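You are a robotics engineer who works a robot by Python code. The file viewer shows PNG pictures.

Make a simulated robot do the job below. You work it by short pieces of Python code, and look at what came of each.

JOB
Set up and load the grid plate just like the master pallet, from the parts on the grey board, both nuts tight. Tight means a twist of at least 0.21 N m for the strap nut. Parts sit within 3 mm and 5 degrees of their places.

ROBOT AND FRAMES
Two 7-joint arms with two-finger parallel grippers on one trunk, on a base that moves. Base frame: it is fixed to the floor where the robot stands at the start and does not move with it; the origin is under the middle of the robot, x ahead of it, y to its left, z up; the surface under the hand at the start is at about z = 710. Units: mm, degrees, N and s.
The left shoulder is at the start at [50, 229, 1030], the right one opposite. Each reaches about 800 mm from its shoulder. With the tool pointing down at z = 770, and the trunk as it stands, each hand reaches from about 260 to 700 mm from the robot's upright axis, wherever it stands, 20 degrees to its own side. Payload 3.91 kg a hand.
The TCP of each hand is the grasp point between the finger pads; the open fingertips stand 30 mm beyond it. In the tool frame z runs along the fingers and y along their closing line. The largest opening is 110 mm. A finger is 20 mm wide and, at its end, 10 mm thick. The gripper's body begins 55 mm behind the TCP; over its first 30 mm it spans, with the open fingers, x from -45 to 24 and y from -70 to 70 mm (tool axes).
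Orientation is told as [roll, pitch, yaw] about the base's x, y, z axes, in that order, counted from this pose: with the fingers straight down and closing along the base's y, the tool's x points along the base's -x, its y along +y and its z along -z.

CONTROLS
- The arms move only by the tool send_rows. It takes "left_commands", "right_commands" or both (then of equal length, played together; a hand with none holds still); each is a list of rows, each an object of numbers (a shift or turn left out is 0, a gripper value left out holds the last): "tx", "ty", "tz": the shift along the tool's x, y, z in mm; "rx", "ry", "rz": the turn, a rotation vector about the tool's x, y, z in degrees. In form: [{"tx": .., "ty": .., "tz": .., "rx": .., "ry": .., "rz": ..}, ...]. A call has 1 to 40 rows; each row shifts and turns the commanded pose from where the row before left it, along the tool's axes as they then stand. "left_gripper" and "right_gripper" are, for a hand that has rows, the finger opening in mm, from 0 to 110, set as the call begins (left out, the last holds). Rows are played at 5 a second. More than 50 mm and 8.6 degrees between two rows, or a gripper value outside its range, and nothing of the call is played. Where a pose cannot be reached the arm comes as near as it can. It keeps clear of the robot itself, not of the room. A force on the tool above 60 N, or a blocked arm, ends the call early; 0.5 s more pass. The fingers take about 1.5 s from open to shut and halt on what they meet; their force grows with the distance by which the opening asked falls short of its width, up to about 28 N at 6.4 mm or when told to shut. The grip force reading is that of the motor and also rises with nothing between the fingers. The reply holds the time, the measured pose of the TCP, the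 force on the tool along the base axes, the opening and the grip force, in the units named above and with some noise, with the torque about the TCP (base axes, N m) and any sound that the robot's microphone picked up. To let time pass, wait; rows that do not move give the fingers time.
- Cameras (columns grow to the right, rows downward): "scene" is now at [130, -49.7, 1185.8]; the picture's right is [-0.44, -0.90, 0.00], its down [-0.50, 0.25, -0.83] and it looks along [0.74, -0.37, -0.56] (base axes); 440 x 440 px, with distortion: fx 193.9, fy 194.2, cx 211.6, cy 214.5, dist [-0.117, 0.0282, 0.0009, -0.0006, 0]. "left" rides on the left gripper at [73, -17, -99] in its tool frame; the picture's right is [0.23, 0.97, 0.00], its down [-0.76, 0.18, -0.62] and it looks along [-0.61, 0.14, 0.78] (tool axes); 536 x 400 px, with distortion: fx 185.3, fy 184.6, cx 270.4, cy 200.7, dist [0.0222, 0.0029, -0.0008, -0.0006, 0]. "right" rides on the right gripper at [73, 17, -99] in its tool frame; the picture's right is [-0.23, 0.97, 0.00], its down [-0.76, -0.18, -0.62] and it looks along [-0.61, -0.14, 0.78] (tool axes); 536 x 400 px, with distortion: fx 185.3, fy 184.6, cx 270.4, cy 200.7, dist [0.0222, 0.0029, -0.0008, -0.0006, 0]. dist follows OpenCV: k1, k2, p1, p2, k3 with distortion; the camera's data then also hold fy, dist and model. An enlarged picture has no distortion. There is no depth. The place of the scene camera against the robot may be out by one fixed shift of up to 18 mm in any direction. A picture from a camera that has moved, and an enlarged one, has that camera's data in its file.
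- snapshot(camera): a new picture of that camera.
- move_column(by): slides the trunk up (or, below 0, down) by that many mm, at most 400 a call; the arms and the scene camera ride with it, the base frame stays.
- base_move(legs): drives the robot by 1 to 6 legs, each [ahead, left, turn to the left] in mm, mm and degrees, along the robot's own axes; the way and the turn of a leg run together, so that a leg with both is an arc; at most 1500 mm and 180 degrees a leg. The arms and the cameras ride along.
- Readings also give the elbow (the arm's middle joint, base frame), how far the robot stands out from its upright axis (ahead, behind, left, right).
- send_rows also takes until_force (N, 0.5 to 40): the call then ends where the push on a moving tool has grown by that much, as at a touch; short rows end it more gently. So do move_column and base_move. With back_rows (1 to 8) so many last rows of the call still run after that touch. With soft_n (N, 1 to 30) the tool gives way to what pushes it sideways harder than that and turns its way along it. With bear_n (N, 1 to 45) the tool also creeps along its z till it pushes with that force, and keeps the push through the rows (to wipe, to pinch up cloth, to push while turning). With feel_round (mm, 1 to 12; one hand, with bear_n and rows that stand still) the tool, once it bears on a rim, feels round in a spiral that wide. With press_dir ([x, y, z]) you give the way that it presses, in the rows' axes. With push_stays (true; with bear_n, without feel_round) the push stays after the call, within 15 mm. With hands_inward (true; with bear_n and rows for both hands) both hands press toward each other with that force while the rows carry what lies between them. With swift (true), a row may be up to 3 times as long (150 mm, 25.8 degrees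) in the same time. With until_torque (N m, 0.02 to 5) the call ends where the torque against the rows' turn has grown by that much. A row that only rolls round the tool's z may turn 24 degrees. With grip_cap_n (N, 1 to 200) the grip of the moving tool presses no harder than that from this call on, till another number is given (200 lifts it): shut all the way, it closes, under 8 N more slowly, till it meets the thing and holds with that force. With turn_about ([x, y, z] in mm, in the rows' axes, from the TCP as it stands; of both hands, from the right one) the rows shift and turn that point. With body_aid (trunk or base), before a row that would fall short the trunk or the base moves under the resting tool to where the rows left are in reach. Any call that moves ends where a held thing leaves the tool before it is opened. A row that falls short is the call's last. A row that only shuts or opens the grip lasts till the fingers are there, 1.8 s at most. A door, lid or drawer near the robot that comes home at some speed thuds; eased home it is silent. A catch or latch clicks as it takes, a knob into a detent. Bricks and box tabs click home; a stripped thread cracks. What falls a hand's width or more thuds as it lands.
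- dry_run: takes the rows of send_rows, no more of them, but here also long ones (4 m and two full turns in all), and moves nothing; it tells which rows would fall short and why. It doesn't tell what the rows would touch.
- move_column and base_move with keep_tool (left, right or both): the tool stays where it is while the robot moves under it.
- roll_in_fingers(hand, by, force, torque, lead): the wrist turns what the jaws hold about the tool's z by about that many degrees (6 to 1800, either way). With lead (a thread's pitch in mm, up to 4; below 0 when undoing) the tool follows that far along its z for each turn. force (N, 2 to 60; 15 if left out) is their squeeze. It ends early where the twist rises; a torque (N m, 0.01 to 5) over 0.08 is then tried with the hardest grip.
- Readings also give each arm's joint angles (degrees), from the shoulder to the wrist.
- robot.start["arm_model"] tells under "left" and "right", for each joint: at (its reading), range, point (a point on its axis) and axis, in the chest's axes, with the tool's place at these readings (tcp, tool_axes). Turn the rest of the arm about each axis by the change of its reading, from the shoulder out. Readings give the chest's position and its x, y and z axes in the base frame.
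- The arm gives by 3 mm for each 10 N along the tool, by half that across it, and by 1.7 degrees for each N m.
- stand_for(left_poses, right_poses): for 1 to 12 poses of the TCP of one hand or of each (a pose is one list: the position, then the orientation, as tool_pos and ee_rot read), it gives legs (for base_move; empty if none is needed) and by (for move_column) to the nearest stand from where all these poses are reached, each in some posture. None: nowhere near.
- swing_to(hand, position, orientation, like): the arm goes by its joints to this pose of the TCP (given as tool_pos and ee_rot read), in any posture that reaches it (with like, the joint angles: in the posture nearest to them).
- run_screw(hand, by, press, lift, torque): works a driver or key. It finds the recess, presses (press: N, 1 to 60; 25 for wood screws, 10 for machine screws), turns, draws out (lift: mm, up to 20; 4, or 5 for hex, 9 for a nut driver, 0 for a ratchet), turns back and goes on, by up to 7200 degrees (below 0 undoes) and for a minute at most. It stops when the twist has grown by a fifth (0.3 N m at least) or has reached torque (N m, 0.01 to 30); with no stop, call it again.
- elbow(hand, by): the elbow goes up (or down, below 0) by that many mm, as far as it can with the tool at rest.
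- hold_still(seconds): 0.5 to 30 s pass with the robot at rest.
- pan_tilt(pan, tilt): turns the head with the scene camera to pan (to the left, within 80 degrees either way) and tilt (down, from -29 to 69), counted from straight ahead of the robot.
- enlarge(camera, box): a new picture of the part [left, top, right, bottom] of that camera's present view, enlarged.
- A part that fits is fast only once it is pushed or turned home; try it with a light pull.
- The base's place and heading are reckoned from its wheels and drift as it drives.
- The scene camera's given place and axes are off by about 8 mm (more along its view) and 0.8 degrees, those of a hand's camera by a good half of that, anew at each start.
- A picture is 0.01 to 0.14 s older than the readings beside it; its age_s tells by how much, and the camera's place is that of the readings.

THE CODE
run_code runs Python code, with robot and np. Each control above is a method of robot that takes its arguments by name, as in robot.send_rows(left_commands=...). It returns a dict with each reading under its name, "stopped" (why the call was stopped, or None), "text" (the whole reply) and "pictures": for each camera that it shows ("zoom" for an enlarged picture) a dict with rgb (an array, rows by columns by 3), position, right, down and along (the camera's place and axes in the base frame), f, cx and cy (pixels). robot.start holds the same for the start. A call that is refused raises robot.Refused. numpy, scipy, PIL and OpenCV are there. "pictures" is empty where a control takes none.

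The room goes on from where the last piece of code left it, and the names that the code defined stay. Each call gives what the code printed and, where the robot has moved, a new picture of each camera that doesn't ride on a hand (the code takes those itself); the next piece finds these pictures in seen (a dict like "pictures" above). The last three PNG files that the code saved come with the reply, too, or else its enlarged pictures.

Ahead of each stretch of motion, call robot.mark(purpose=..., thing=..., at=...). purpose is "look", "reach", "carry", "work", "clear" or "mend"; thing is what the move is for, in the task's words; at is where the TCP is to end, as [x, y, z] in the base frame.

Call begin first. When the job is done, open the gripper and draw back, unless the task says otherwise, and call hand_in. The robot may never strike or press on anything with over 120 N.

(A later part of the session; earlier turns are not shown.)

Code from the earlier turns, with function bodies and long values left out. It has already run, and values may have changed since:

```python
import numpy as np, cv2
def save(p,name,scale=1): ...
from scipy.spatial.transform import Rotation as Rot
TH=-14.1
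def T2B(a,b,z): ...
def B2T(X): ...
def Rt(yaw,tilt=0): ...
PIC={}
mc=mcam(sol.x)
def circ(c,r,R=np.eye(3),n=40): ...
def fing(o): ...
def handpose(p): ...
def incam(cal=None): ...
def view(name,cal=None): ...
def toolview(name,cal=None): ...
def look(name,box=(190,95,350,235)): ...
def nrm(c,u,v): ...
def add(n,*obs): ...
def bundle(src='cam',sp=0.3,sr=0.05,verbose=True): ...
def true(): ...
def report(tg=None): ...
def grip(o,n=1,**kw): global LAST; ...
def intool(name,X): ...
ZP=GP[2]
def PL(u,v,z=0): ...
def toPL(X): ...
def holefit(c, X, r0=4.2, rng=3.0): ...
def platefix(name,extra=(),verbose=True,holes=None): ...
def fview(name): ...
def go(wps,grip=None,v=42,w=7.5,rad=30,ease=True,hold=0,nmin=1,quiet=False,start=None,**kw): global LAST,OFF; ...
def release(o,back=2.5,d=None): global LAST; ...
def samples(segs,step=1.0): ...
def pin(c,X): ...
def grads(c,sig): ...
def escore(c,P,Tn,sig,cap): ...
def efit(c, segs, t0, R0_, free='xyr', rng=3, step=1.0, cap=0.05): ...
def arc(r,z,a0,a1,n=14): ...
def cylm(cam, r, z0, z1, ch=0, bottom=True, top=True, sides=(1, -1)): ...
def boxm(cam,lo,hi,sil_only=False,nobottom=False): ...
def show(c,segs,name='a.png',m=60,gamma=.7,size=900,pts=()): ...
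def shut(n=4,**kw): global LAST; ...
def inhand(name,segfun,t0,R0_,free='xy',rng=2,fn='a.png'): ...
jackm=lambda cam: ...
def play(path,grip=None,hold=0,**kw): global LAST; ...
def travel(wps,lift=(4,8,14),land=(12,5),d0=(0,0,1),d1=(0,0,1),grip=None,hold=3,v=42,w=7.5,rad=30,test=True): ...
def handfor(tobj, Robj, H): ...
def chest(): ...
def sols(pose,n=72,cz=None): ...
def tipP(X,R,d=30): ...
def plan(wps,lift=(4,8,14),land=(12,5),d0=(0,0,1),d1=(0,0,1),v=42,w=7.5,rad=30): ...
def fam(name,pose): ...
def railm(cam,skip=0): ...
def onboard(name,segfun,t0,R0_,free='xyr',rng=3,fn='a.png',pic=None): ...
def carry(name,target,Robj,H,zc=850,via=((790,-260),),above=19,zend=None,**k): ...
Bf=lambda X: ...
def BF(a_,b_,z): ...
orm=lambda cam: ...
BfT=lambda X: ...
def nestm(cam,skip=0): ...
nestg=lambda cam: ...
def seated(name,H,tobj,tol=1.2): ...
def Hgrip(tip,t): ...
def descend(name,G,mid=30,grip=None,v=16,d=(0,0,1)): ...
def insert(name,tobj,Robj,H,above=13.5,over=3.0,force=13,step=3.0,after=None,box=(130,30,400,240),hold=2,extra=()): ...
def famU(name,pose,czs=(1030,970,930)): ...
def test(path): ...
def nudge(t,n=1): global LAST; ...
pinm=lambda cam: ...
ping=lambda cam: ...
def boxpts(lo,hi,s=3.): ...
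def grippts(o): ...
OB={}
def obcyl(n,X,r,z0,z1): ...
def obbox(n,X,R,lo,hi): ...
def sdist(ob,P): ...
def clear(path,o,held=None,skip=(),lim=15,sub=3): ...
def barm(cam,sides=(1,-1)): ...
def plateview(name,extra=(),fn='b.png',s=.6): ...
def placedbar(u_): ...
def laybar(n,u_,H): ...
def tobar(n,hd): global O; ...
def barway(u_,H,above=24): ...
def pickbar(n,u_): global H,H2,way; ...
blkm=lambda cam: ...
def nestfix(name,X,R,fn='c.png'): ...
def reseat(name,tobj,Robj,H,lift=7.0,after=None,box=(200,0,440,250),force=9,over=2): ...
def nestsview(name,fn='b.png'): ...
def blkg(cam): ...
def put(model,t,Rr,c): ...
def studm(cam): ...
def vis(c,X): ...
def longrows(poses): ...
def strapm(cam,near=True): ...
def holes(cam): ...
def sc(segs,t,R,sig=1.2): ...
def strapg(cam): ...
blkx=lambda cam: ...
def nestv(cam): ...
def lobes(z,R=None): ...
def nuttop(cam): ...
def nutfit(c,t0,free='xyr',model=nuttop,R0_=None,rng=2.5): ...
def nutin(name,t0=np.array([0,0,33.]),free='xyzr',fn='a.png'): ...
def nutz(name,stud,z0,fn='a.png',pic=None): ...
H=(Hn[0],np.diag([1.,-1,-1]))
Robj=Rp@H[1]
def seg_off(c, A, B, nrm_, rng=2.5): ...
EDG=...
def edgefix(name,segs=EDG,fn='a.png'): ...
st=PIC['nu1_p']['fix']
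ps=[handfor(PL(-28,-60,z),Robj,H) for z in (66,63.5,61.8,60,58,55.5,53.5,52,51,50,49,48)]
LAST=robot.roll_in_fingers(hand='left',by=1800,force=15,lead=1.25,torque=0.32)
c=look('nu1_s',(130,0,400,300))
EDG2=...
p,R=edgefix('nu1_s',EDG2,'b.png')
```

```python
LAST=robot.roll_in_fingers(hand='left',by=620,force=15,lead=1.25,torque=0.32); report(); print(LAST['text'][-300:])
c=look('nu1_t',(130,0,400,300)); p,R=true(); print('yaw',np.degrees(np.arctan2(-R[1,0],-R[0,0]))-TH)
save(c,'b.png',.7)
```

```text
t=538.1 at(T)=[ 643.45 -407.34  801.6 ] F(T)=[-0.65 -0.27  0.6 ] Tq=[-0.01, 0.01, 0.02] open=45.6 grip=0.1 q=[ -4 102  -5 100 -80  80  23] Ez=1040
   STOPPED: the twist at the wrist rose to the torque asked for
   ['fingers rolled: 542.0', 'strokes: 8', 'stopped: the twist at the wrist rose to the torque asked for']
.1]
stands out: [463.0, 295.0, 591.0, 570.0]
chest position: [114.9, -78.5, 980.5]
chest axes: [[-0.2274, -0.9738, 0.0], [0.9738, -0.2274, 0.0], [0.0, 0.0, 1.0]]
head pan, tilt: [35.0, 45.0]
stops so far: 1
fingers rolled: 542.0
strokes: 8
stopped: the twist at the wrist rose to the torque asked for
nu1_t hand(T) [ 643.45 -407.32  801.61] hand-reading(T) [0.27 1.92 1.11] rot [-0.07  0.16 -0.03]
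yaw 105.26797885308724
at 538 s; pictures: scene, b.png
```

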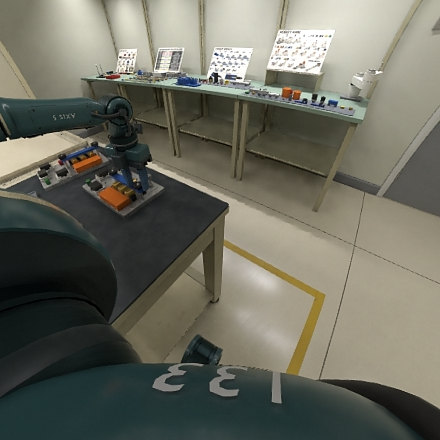

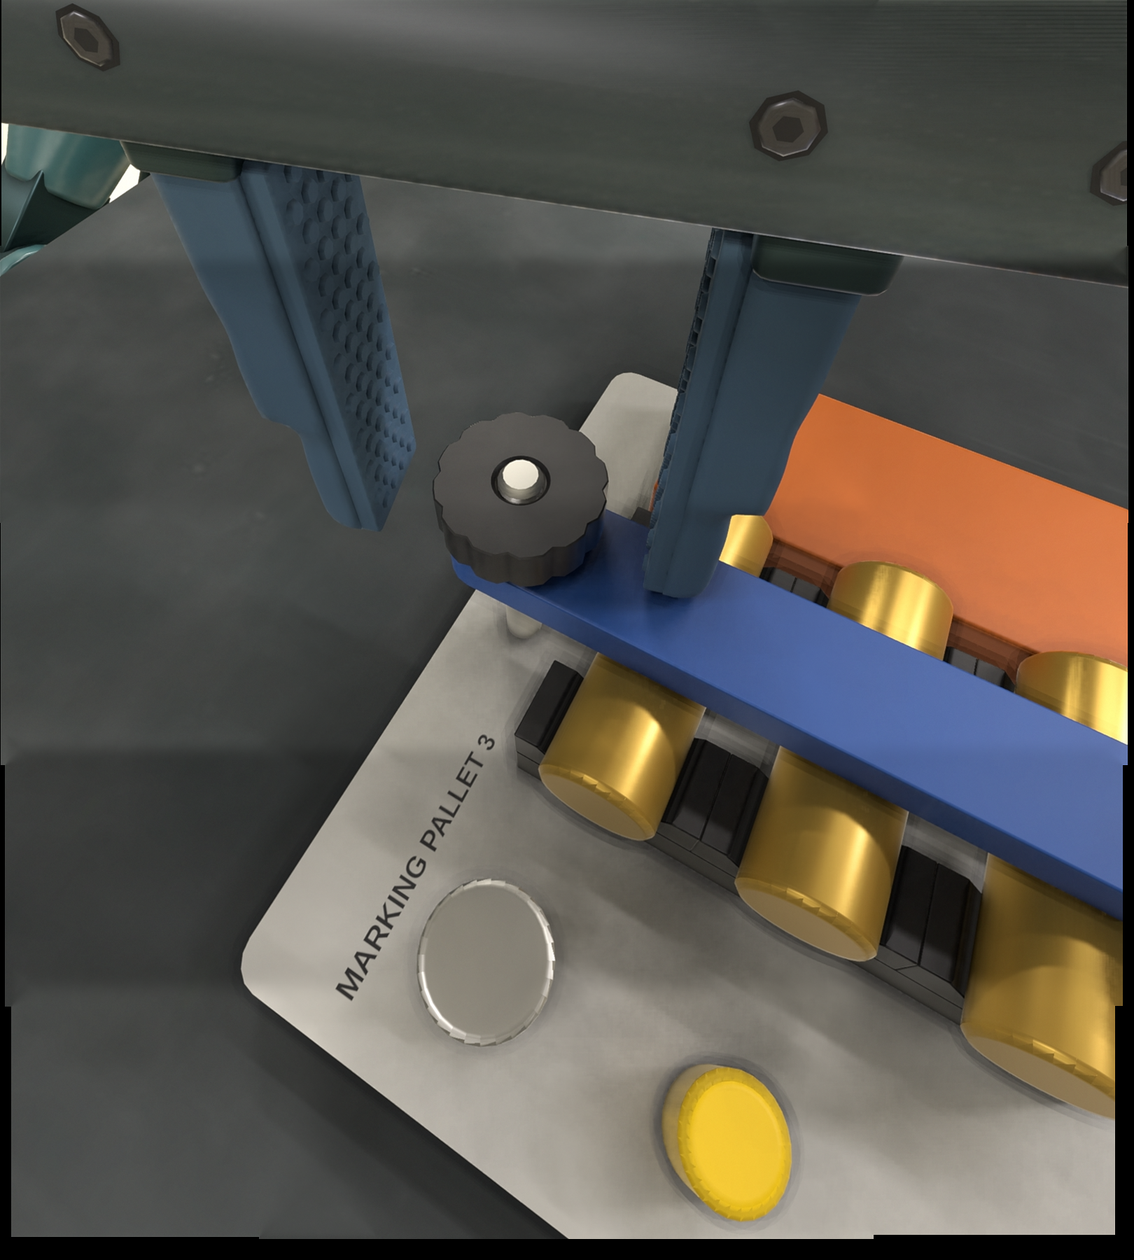

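```python
EDG3=[[[-42,-130,0],[-42,-72,0]],[[-42,-12,0],[-42,10,0]],[[-31,21.95,0],[-22,21.95,0]],[[-30,-142.05,0],[20,-142.05,0]],[[28,19.4,21.2],[70,19.4,21.2]]]
p,R=edgefix('nu1_t',EDG3,None); z=nutz('nu1_t',(-28,-60),44.2,'b.png')
OB['nutA']=('c',PL(-28,-60,0)[:2],15,ZP+44.2,ZP+58.5)
p0,R_0=true()
GB=(PL(108,-60,44.6+33),Rt(141.9,0)); hov=(GB[0]+[0,0,20],GB[1])
wps=[(np.r_[p0[:2],828],R_0),(np.r_[GB[0][:2],830],Rt(140,0)),hov]
path=plan(wps,land=(3,),rad=14); cl=clear(path[3:],45); ok=test(path)
if ok and cl>4:
    robot.mark(purpose='reach',thing='first strap nut, on the far stud',at=GB[0].tolist())
    travel(wps,land=(3,),rad=14)
    c=look('nB_h',(130,0,400,300)); p,R=platefix('nB_h'); z=nutz('nB_h',(108,-60),44.7)
```

```text
edgefix nu1_t score 0.67 shift [-0.32  0.39 -0.45] hand(PL) [-28.36 -59.41  76.26]
b.png origin 498 469 scale 1.83
  nut bottom on axis [-27.93 -59.95  44.  ] free fit [-28.51 -59.09  42.65] yaw 5.9 stud tip [-28.09 -60.01   0.  ] score 0.63
  clearances: [('fingers', 'nutB', np.float64(11.4), 8), ('fingers', 'studA', np.float64(12.0), 1), ('fingers', 'nutA', np.float64(13.7), 0), ('fingers', 'studB', np.float64(14.1), 5)]
11 every row is in reach
t=541.0 at(T)=[ 780.03 -407.44  823.54] F(T)=[-0.54  1.31  0.2 ] Tq=[0.0, -0.02, -0.02] open=45.6 grip=0.0 q=[-19 105   4  69 -70  81  32] Ez=1055
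   err(T)=[-0.1   0.66  0.14] rot=[ 0.03  0.02 -0.09]
nB_h hand(T) [ 780.04 -407.44  823.55] hand-reading(T) [1.53 1.22 2.85] rot [-0.04 -0.05  0.01]
 platefix nB_h: [(2, 3), (3, 1), (3, 2), (4, 1), (4, 2)] r=4.17 corr(T)=[ 0.01 -0.59  0.06] rot=[-0.02  0.01  0.02] rms=0.08px  hand(PL)=[107.92 -59.93  97.8 ]
a.png origin 515 556 scale 1.95
  nut bottom on axis [107.96 -60.08  44.97] free fit [107.96 -60.08  44.96] yaw 22.2 stud tip [107.77 -59.98   0.  ] score 0.69
at 541 s; pictures: scene, b.png, a.png
```

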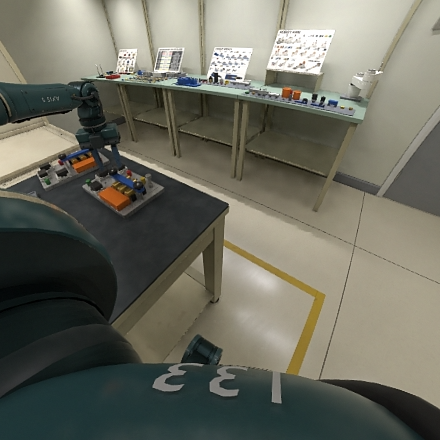

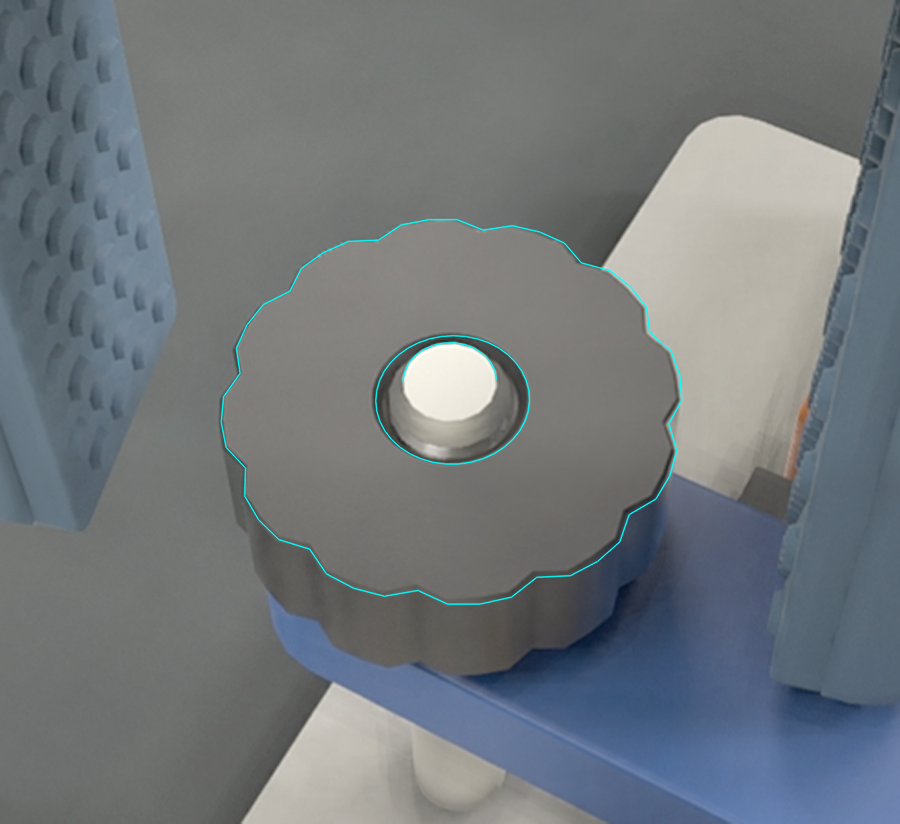

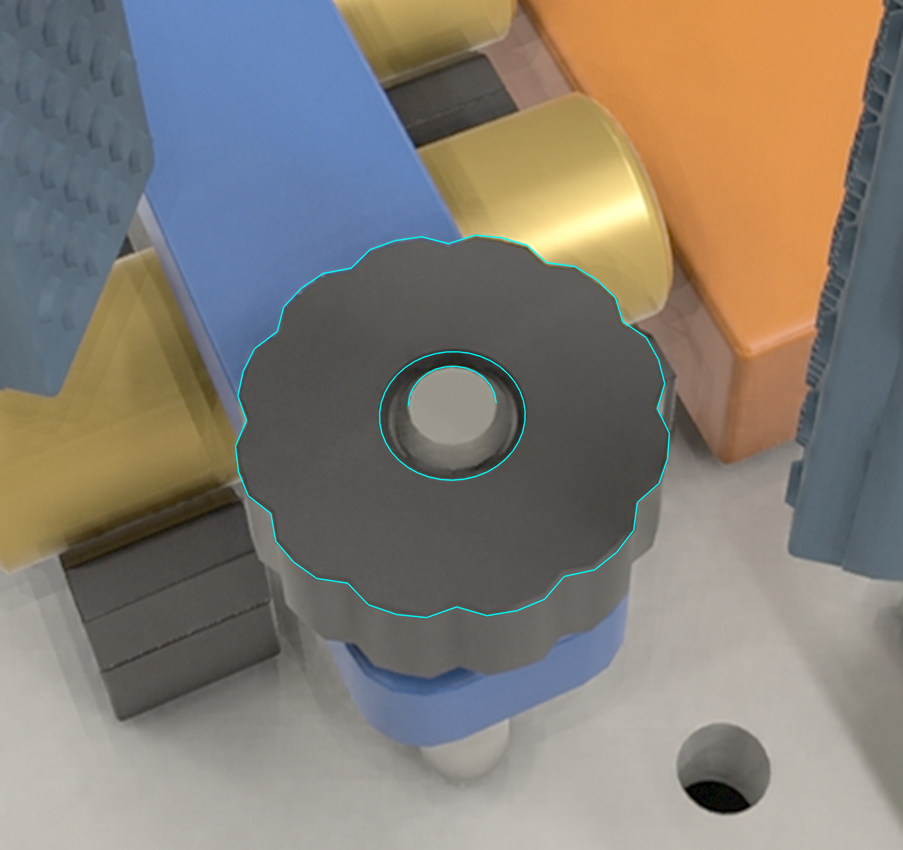

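```python
st=PIC['nB_h']['fix']; GB=(PL(108,-60,44.9+33),Rt(142,0))
play([st]+[(GB[0]+[0,0,z],GB[1]) for z in (14,6,0)],grip=40,hold=1); report()
c=look('nB_0',(130,0,400,300)); p,R=platefix('nB_0'); e=R.T@(PL(108,-60,44.9)-p); print('nut in tool',e)
if np.hypot(e[0],e[1])<1.0 and 31.5<e[2]<35:
    robot.mark(purpose='work',thing='tighten the first strap nut',at=(p-[0,0,1]).tolist())
    LAST=robot.roll_in_fingers(hand='left',by=450,force=15,lead=1.25,torque=0.32); report()
    c=look('nB_t',(130,0,400,300)); p,R=platefix('nB_t'); print('yaw',np.degrees(np.arctan2(-R[1,0],-R[0,0]))-TH)
    z=nutz('nB_t',(108,-60),44.2); save(c,'b.png',.7)
```

```text
t=542.3 at(T)=[ 778.86 -409.21  804.23] F(T)=[-0.61 -0.05 -0.1 ] Tq=[0.02, -0.01, -0.02] open=39.2 grip=0.1 q=[-22 105   5  69 -70  78  32] Ez=1047
nB_0 hand(T) [ 778.86 -409.21  804.23] hand-reading(T) [-1.76  0.87  2.63] rot [0.01 0.09 0.04]
 platefix nB_0: [(2, 3), (3, 1), (3, 2), (4, 1), (4, 2)] r=4.19 corr(T)=[ 1.85  0.54 -0.35] rot=[-0.   -0.01 -0.01] rms=0.09px  hand(PL)=[108.57 -60.58  78.08]
nut in tool [-0.72 -0.14 33.18]
t=572.9 at(T)=[ 780.12 -407.5   802.35] F(T)=[ 0.02  0.32 -0.6 ] Tq=[-0.01, 0.0, 0.0] open=45.4 grip=0.1 q=[-22 107   0  70 -67  76 -58] Ez=1058
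   ['fingers rolled: 450.0', 'strokes: 4']
nB_t hand(T) [ 780.12 -407.5   802.35] hand-reading(T) [1.03 0.19 0.35] rot [0.15 0.02 0.12]
 platefix nB_t: [(2, 3), (3, 2), (4, 2)] r=4.15 corr(T)=[-0.21 -0.42  1.29] rot=[-0.01 -0.   -0.05] rms=0.07px  hand(PL)=[107.78 -59.82  77.84]
yaw 52.669867244151895
a.png origin 501 472 scale 1.84
  nut bottom on axis [107.87 -60.25  44.75] free fit [108.23 -59.29  43.59] yaw 19.2 stud tip [108.01 -59.9    0.  ] score 0.7
at 573 s; pictures: scene, a.png, b.png
```

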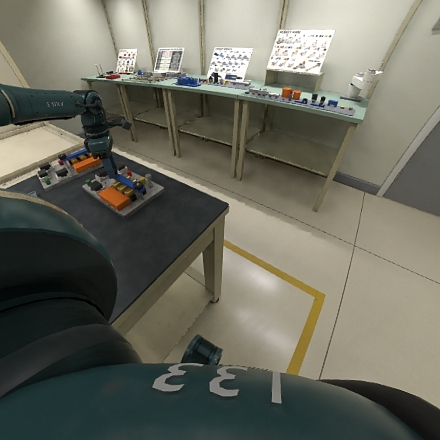

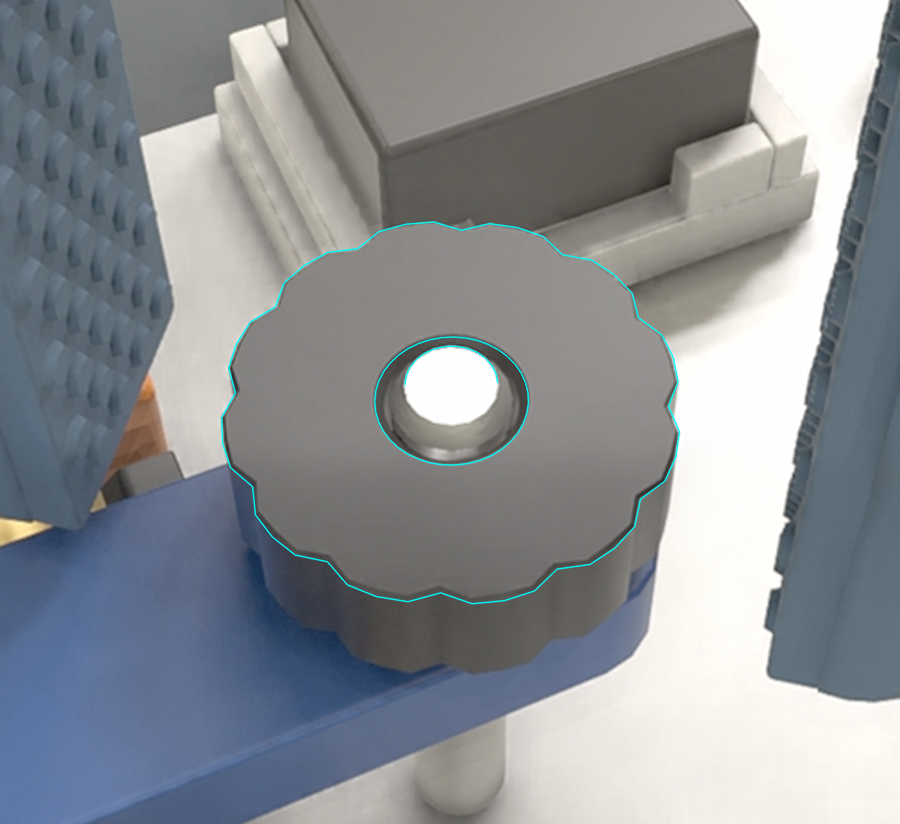

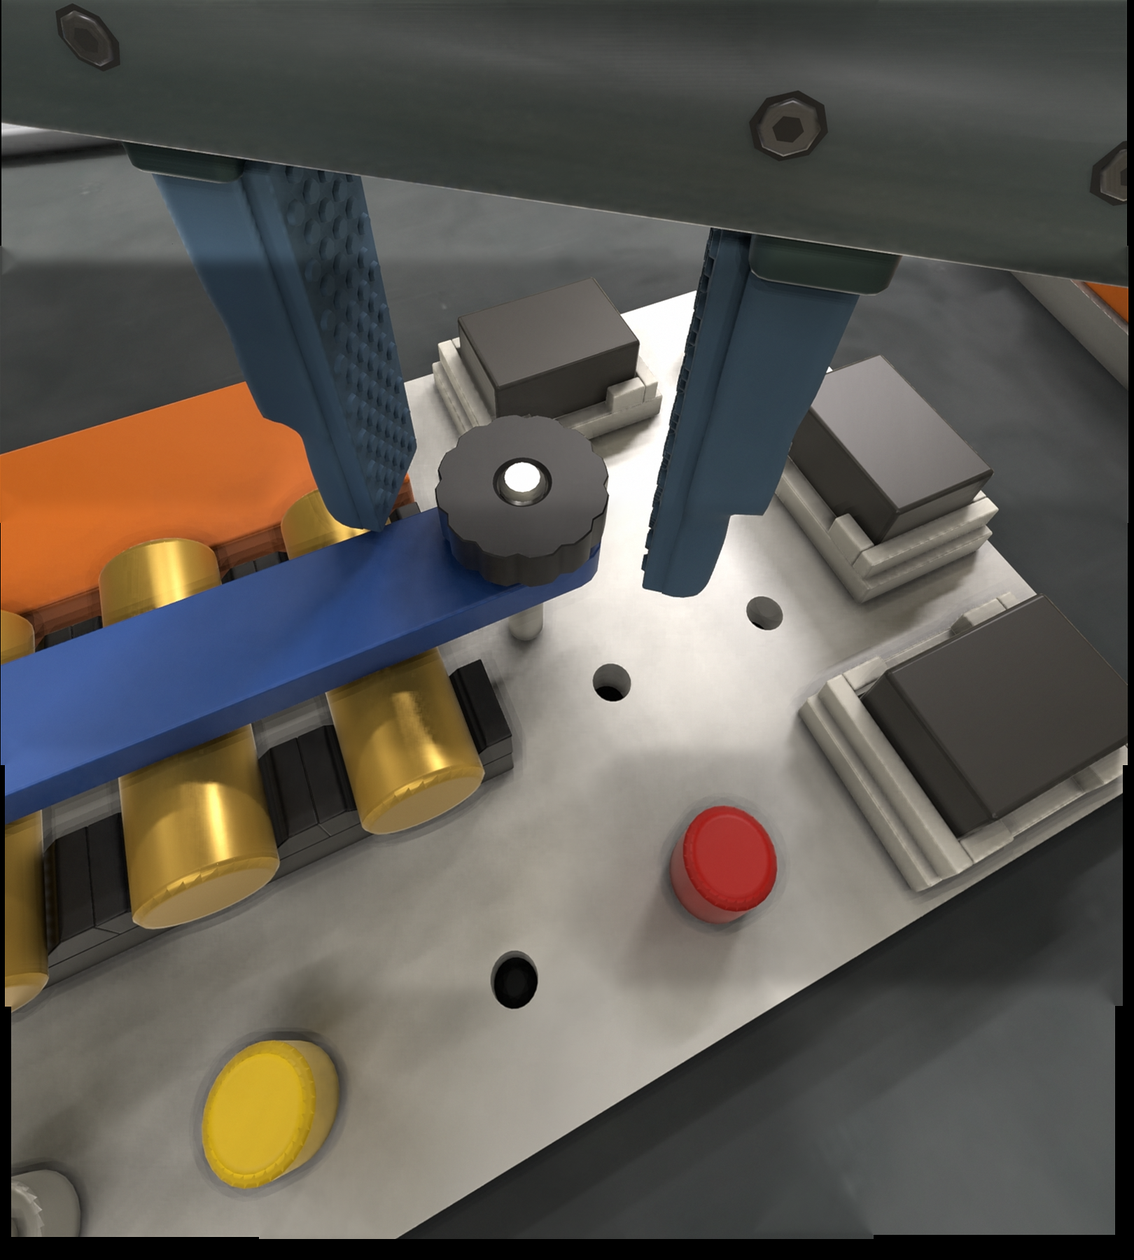

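```python
p,R=PIC['nB_t']['fix']; e=R.T@(PL(108,-60,44.4)-p); print('nut in tool',e)
tq0=LAST['left_wrist_torque']
LAST=robot.send_rows(left_commands=[{'tx':0}]*4,left_gripper=0,grip_cap_n=200); report()
LAST=robot.send_rows(left_commands=[{'rz':2.5,'tz':2.5*1.25/360}]*30,until_torque=0.32); report()
p,R=true(); print('yaw',np.degrees(np.arctan2(-R[1,0],-R[0,0]))-TH)
c=look('nB_u',(130,0,400,300)); p,R=platefix('nB_u'); z=nutz('nB_u',(108,-60),44.2)
```

```text
nut in tool [ 0.28 -0.18 33.44]
t=574.3 at(T)=[ 780.25 -407.51  802.24] F(T)=[ 0.8  -0.31  0.2 ] Tq=[0.0, -0.01, 0.01] open=28.8 grip=27.8 q=[-22 107   0  70 -67  76 -58] Ez=1058
t=577.0 at(T)=[ 778.26 -408.33  803.27] F(T)=[-0.07  0.7  -0.5 ] Tq=[0.04, 0.03, -0.12] open=28.3 grip=27.9 q=[-22 106   2  70 -69  77 -77] Ez=1057
   STOPPED: stopped in row 9 (left hand): the torque grew by the amount asked; the commanded pose is now the measured one
   ['stopped in row 9 (left hand): the torque grew by the amount asked; the commanded pose is now the measured one']
yaw 32.983103060846084
nB_u hand(T) [ 778.26 -408.34  803.26] hand-reading(T) [-0.58 -0.39  1.26] rot [ 0.12 -0.05 -0.02]
 platefix nB_u: [(2, 3), (3, 2), (4, 2)] r=4.17 corr(T)=[ 1.42 -0.04  0.38] rot=[-0.   -0.02 -0.03] rms=0.06px  hand(PL)=[107.55 -60.29  77.84]
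a.png origin 500 466 scale 1.84
  nut bottom on axis [108.   -59.95  44.59] free fit [108.74 -59.2   42.94] yaw 19.4 stud tip [108.05 -59.98   0.  ] score 0.67
at 577 s; pictures: scene, a.png
```

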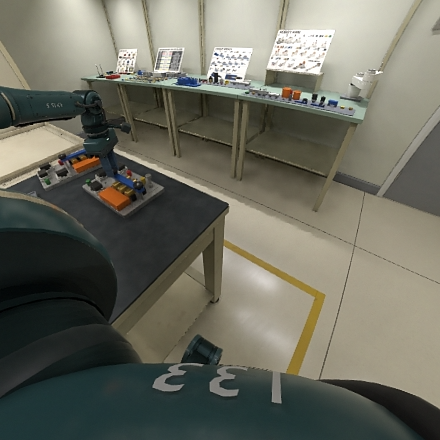

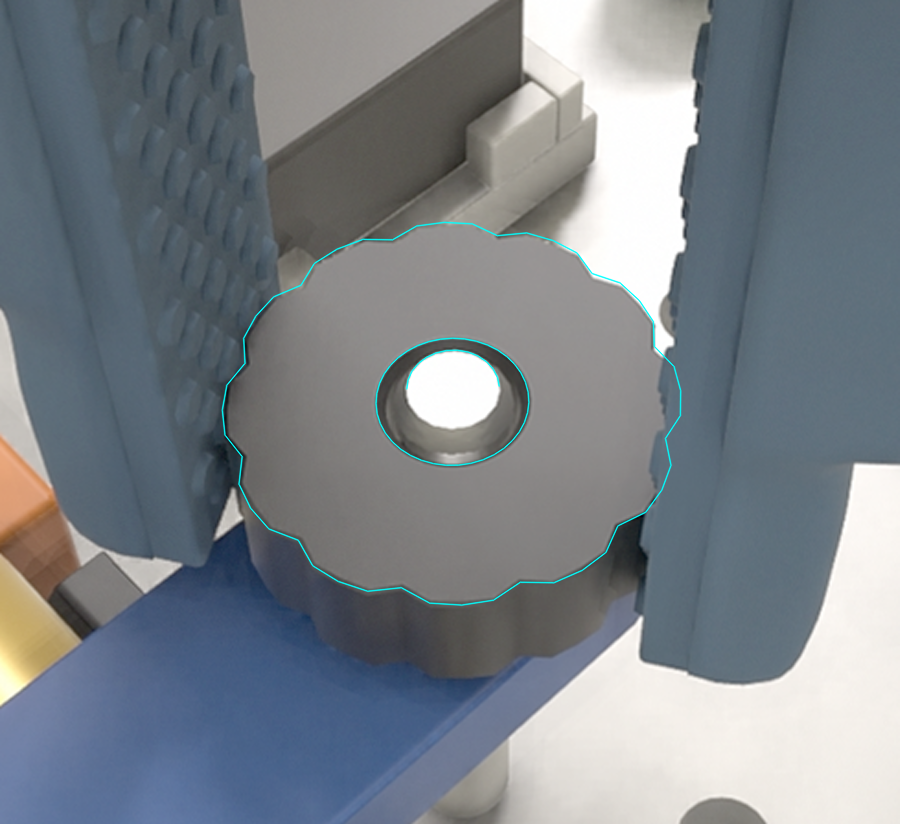

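```python
LAST=robot.send_rows(left_commands=[{'rz':1.5}]*4+[{'tx':0}]*2); report()
p,R=true(); print('yaw',np.degrees(np.arctan2(-R[1,0],-R[0,0]))-TH)
c=look('nB_v',(130,0,400,300)); p,R=platefix('nB_v'); z=nutz('nB_v',(108,-60),44.4)
```

```text
t=578.3 at(T)=[ 777.91 -409.92  802.69] F(T)=[-0.31 -0.39  0.8 ] Tq=[-0.04, -0.06, 0.36] open=28.4 grip=27.9 q=[-22 106   2  70 -69  77 -82] Ez=1052
yaw 28.283523125255115
nB_v hand(T) [ 777.91 -409.92  802.69] hand-reading(T) [-1.01 -2.09  0.69] rot [ 0.08 -0.01 -0.02]
 platefix nB_v: [(2, 3), (3, 2), (4, 2)] r=4.16 corr(T)=[1.86 1.7  0.92] rot=[ 0.02 -0.02 -0.03] rms=0.05px  hand(PL)=[107.64 -60.12  77.8 ]
a.png origin 500 468 scale 1.84
  nut bottom on axis [107.91 -59.91  44.55] free fit [108.88 -59.11  42.68] yaw 19.4 stud tip [108.   -59.95   0.  ] score 0.65
at 578 s; pictures: scene, a.png
```

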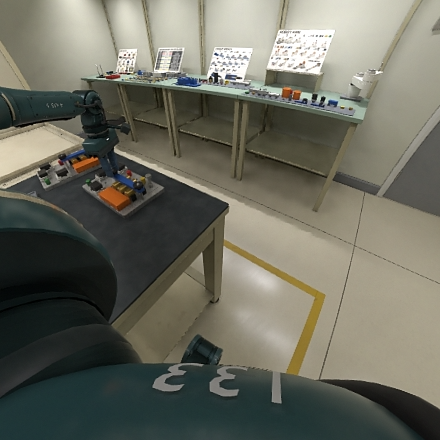

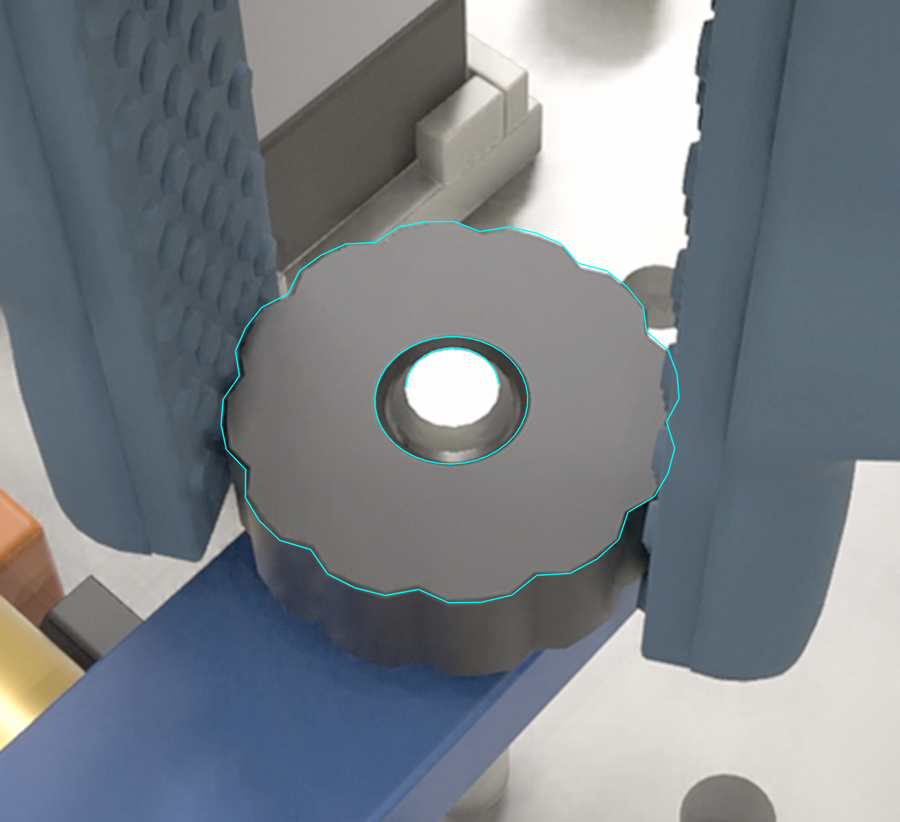

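```python
p0,R_0=true()
end=(T2B(650,-385,915),Rt(8,10))
wps=[(np.r_[p0[:2],845],R_0),end]
path=plan(wps,land=()); ok=test(path); cl=clear(path[3:],90)
if ok:
    robot.mark(purpose='clear',thing='first strap nut; hand clear of the grid plate',at=end[0].tolist())
    LAST=robot.send_rows(left_commands=[{'tx':0}]*3,left_gripper=44); report()
    travel(wps,land=(),grip=100,hold=2)
    c=look('fin',(110,20,430,290)); save(c,'a.png',.8)
```

```text
9 every row is in reach
  clearances: []
t=579.5 at(T)=[ 779.58 -407.81  802.89] F(T)=[-0.87 -0.63  0.3 ] Tq=[0.02, -0.03, 0.01] open=44.6 grip=0.1 q=[-22 106   2  70 -69  77 -83] Ez=1052
t=581.8 at(T)=[ 648.98 -384.73  913.63] F(T)=[1.09 0.58 0.2 ] Tq=[0.0, -0.01, 0.02] open=100.1 grip=0.1 q=[  8 117  -8 104 -74  88 -74] Ez=1117
   err(T)=[-1.02  0.27 -1.37] rot=[-0.04 -0.45  0.08]
fin hand(T) [ 648.98 -384.74  913.63] hand-reading(T) [-0.33  2.14  2.53] rot [ 0.09 -0.05  0.02]
at 582 s; pictures: scene, a.png
```

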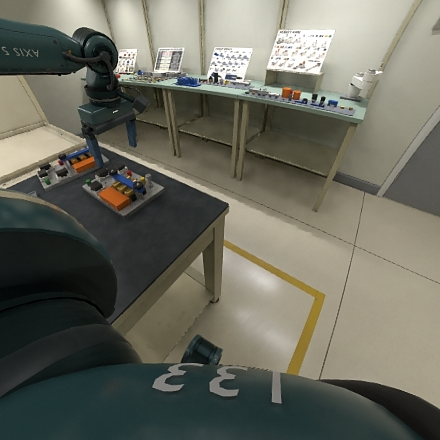

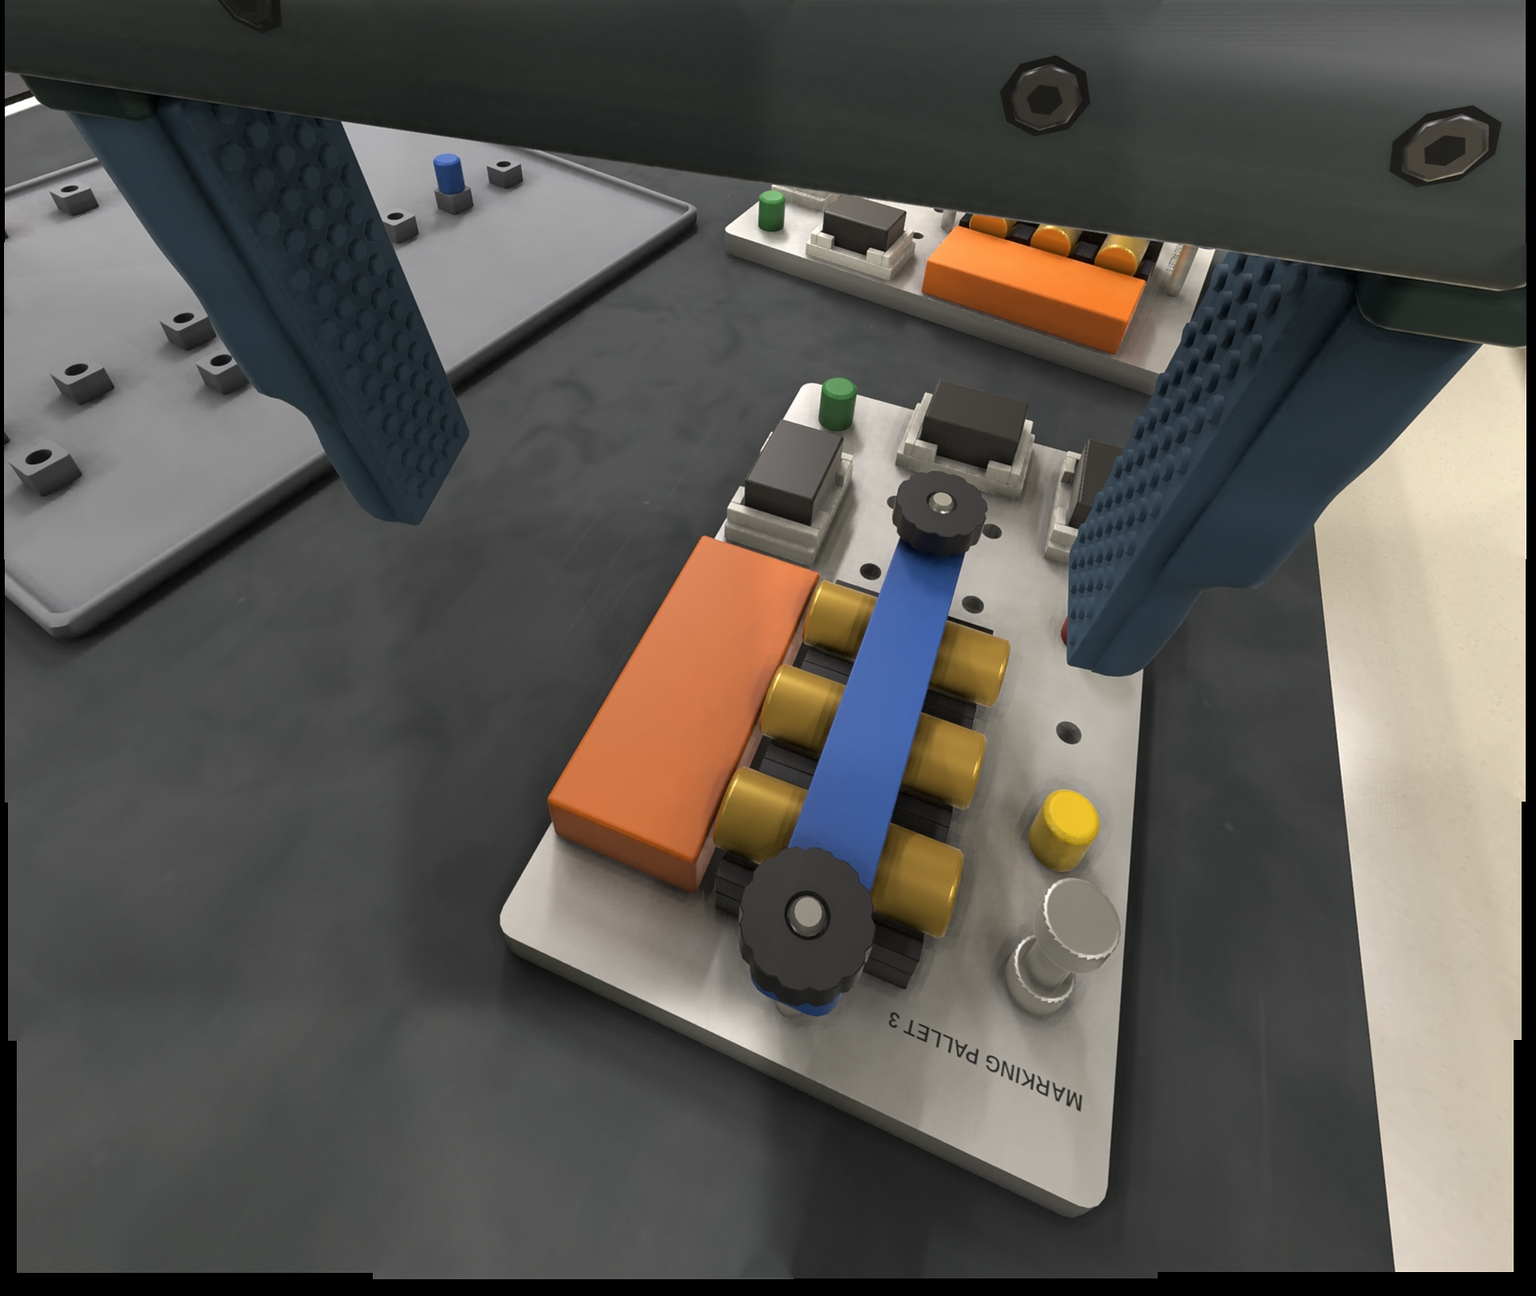

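```python
for k in ('post','yellow','red','green'): print(k,toPL(np.r_[OB[k][1],ZP]),OB[k][2],OB[k][4]-ZP)
def rect(cx,cy,hx,hy,z): return np.array([[cx-hx,cy-hy,z],[cx+hx,cy-hy,z],[cx+hx,cy+hy,z],[cx-hx,cy+hy,z],[cx-hx,cy-hy,z]],float)
M=[rect(90,-60,132,82,0),rect(40,-3.1,53.7,22.6,21.2),rect(40,-60,80,11,44.4),rect(140,0,20,14,28),rect(200,-60,14,20,28),rect(180,-120,20,14,28),circ([-28,-60,58.3],15),circ([108,-60,58.5],15)]
for k in ('post','yellow','red','green'):
    X=toPL(np.r_[OB[k][1],ZP]); M.append(circ([X[0],X[1],OB[k][4]-ZP],OB[k][2]))
Rx90=Rot.from_euler('x',90,degrees=True).as_matrix()
for u in (4,40,76):
    for v in (-28,-92): M.append(circ([u,v,23.6],11,Rx90))
p,R=platefix('fin'); c=fview('fin')
show(c,[np.array([PL(*x) for x in s]) for s in M],'a.png',m=30,size=1200,gamma=.8)
nutz('fin',(-28,-60),44.2,None); nutz('fin',(108,-60),44.4,None)
print(type(mc),mc.keys() if hasattr(mc,'keys') else '',mc['position'],mc['rgb'].shape)
_=show(mc,M,'b.png',m=30,size=1300,gamma=.8)
z=robot.enlarge(camera='scene',box=[25,130,185,230])['pictures']['zoom']; save(z,'c.png',2)
```

```text
post [  -0. -120.    0.] 9 46.5
yellow [  40. -120.    0.] 8 20.0
red [ 120. -120.    0.] 8 20.0
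green [200.  -0.   0.] 8 20.0
 platefix fin: [(2, 3), (3, 1), (3, 2), (4, 1), (4, 2)] r=4.10 corr(T)=[ 1.12 -0.62  1.42] rot=[-0.   -0.09 -0.04] rms=0.09px  hand(PL)=[-21.99 -37.06 189.25]
a.png origin 583 438 scale 1.08
None origin 804 937 scale 2.13
  nut bottom on axis [-27.99 -60.01  44.64] free fit [-27.71 -60.    43.86] yaw 6.4 stud tip [-27.56 -59.99   0.  ] score 0.71
None origin 999 468 scale 2.54
  nut bottom on axis [108.   -59.93  44.41] free fit [109.01 -59.85  43.52] yaw 17.9 stud tip [108.12 -59.94   0.  ] score 0.69
<class 'dict'> dict_keys(['rgb', 'f', 'cx', 'cy', 'position', 'right', 'down', 'along', 'cam', 'tp', 'tR', 'open', 'nom']) [ 32.69 173.9  256.99] (1020, 1500, 3)
b.png origin 202 72 scale 1.11
at 582 s; pictures: a.png, b.png, c.png
```

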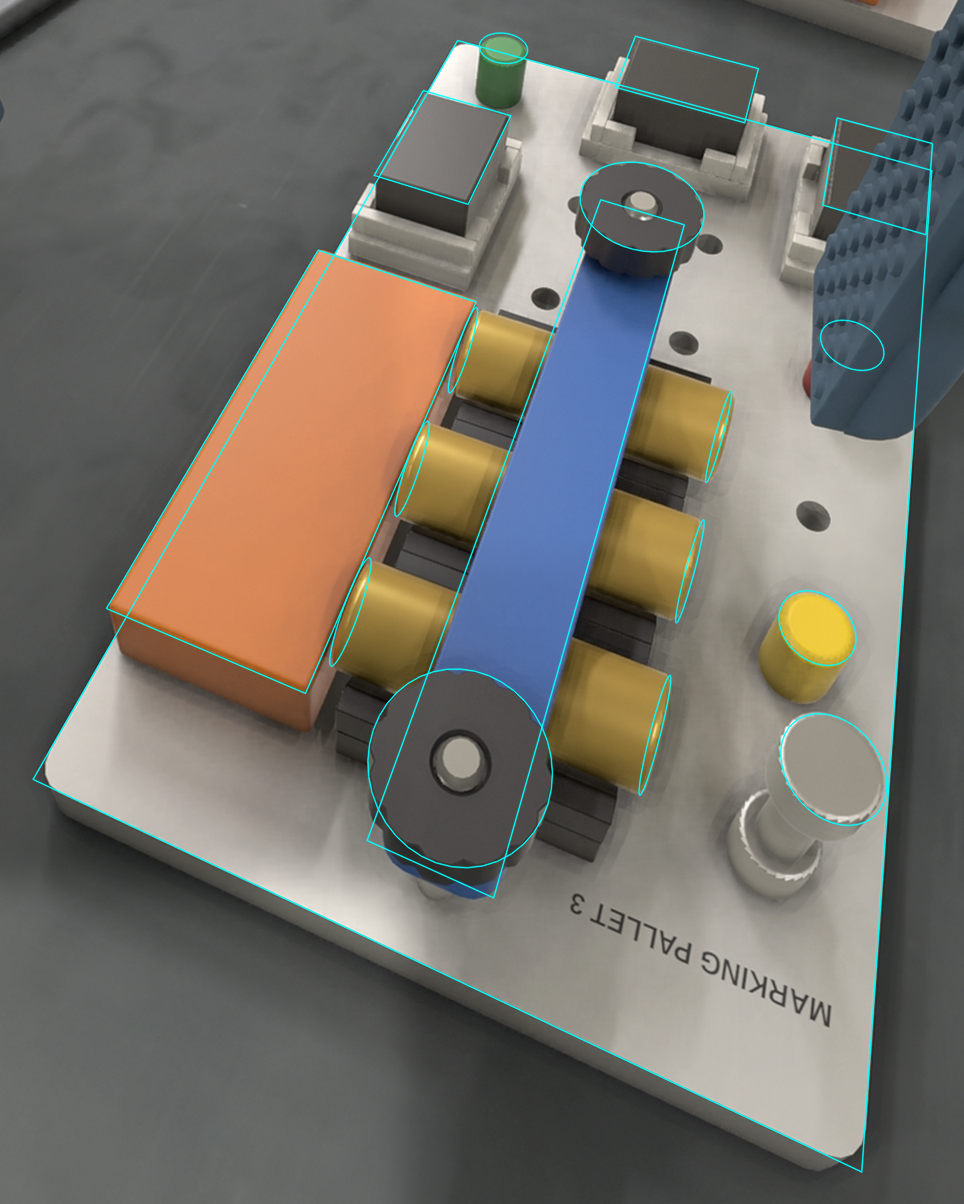

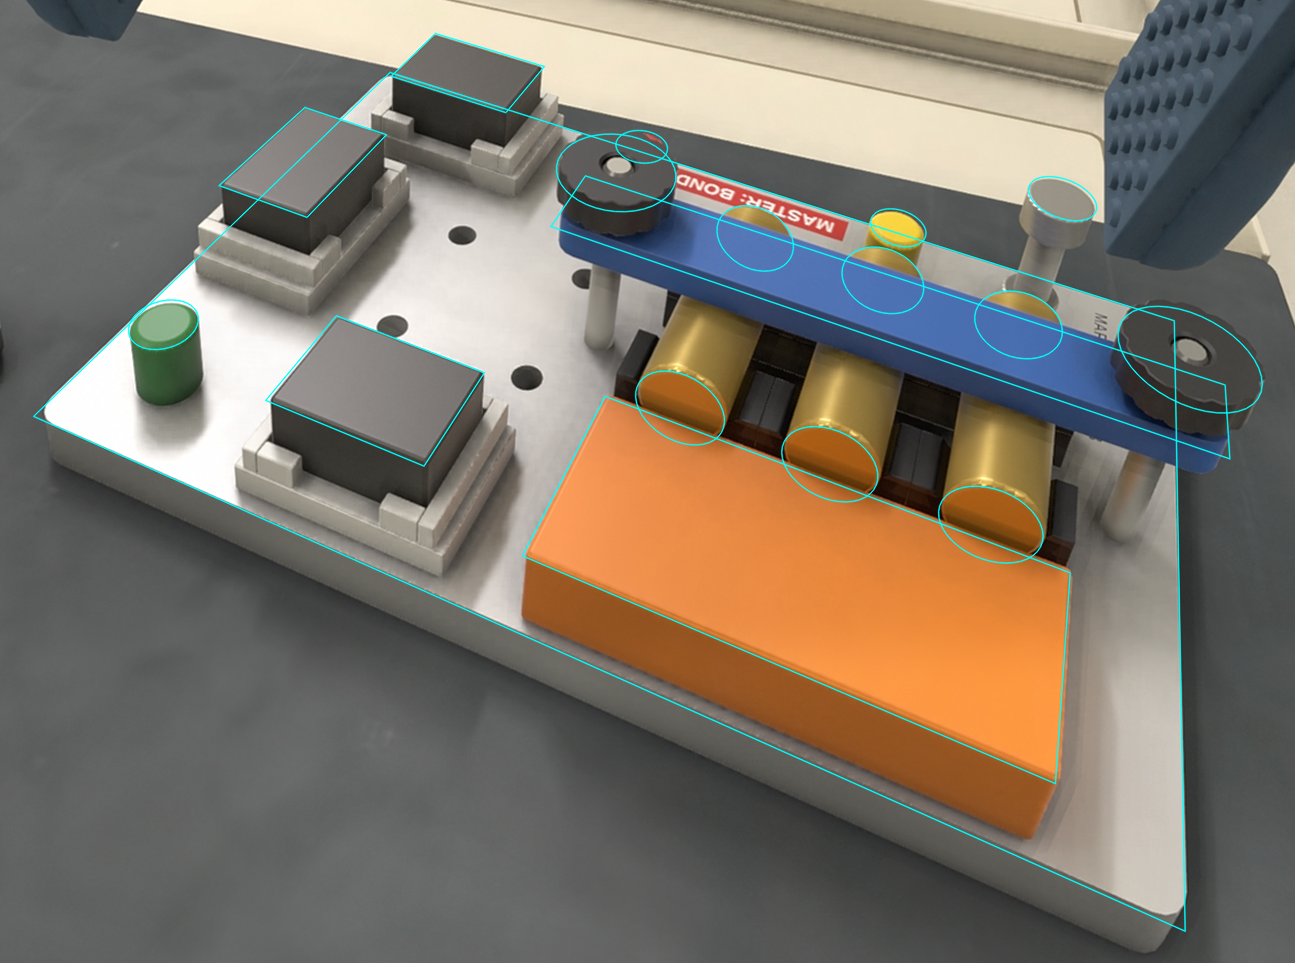

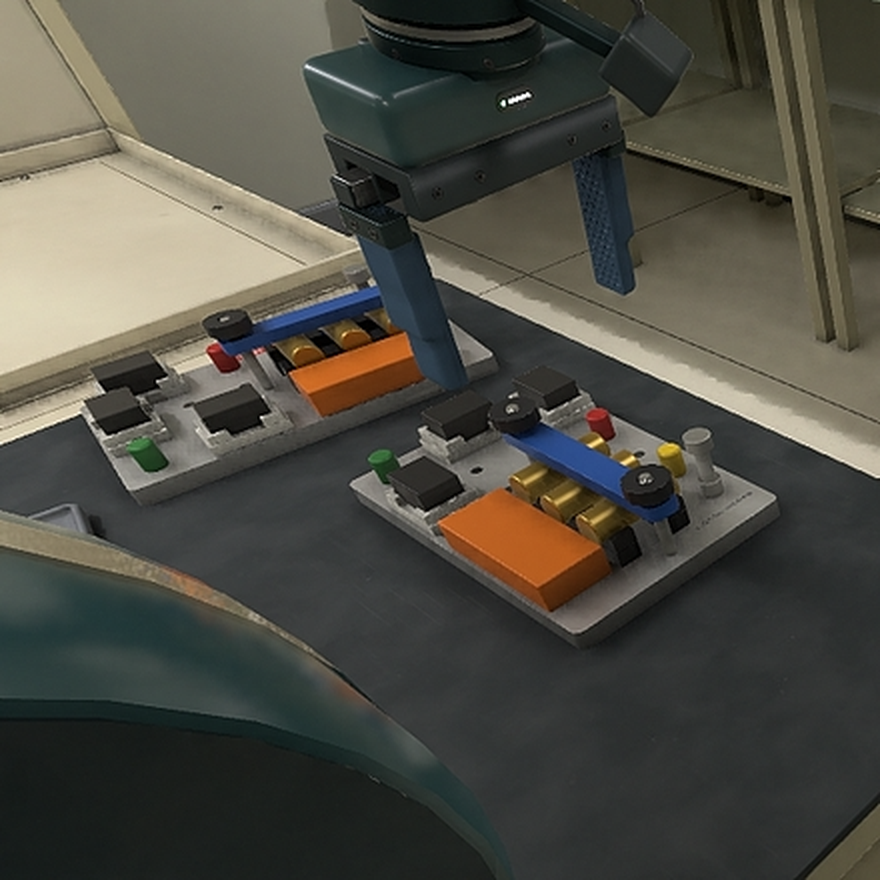

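Request:
hand_in()

```text
Handed in.
```

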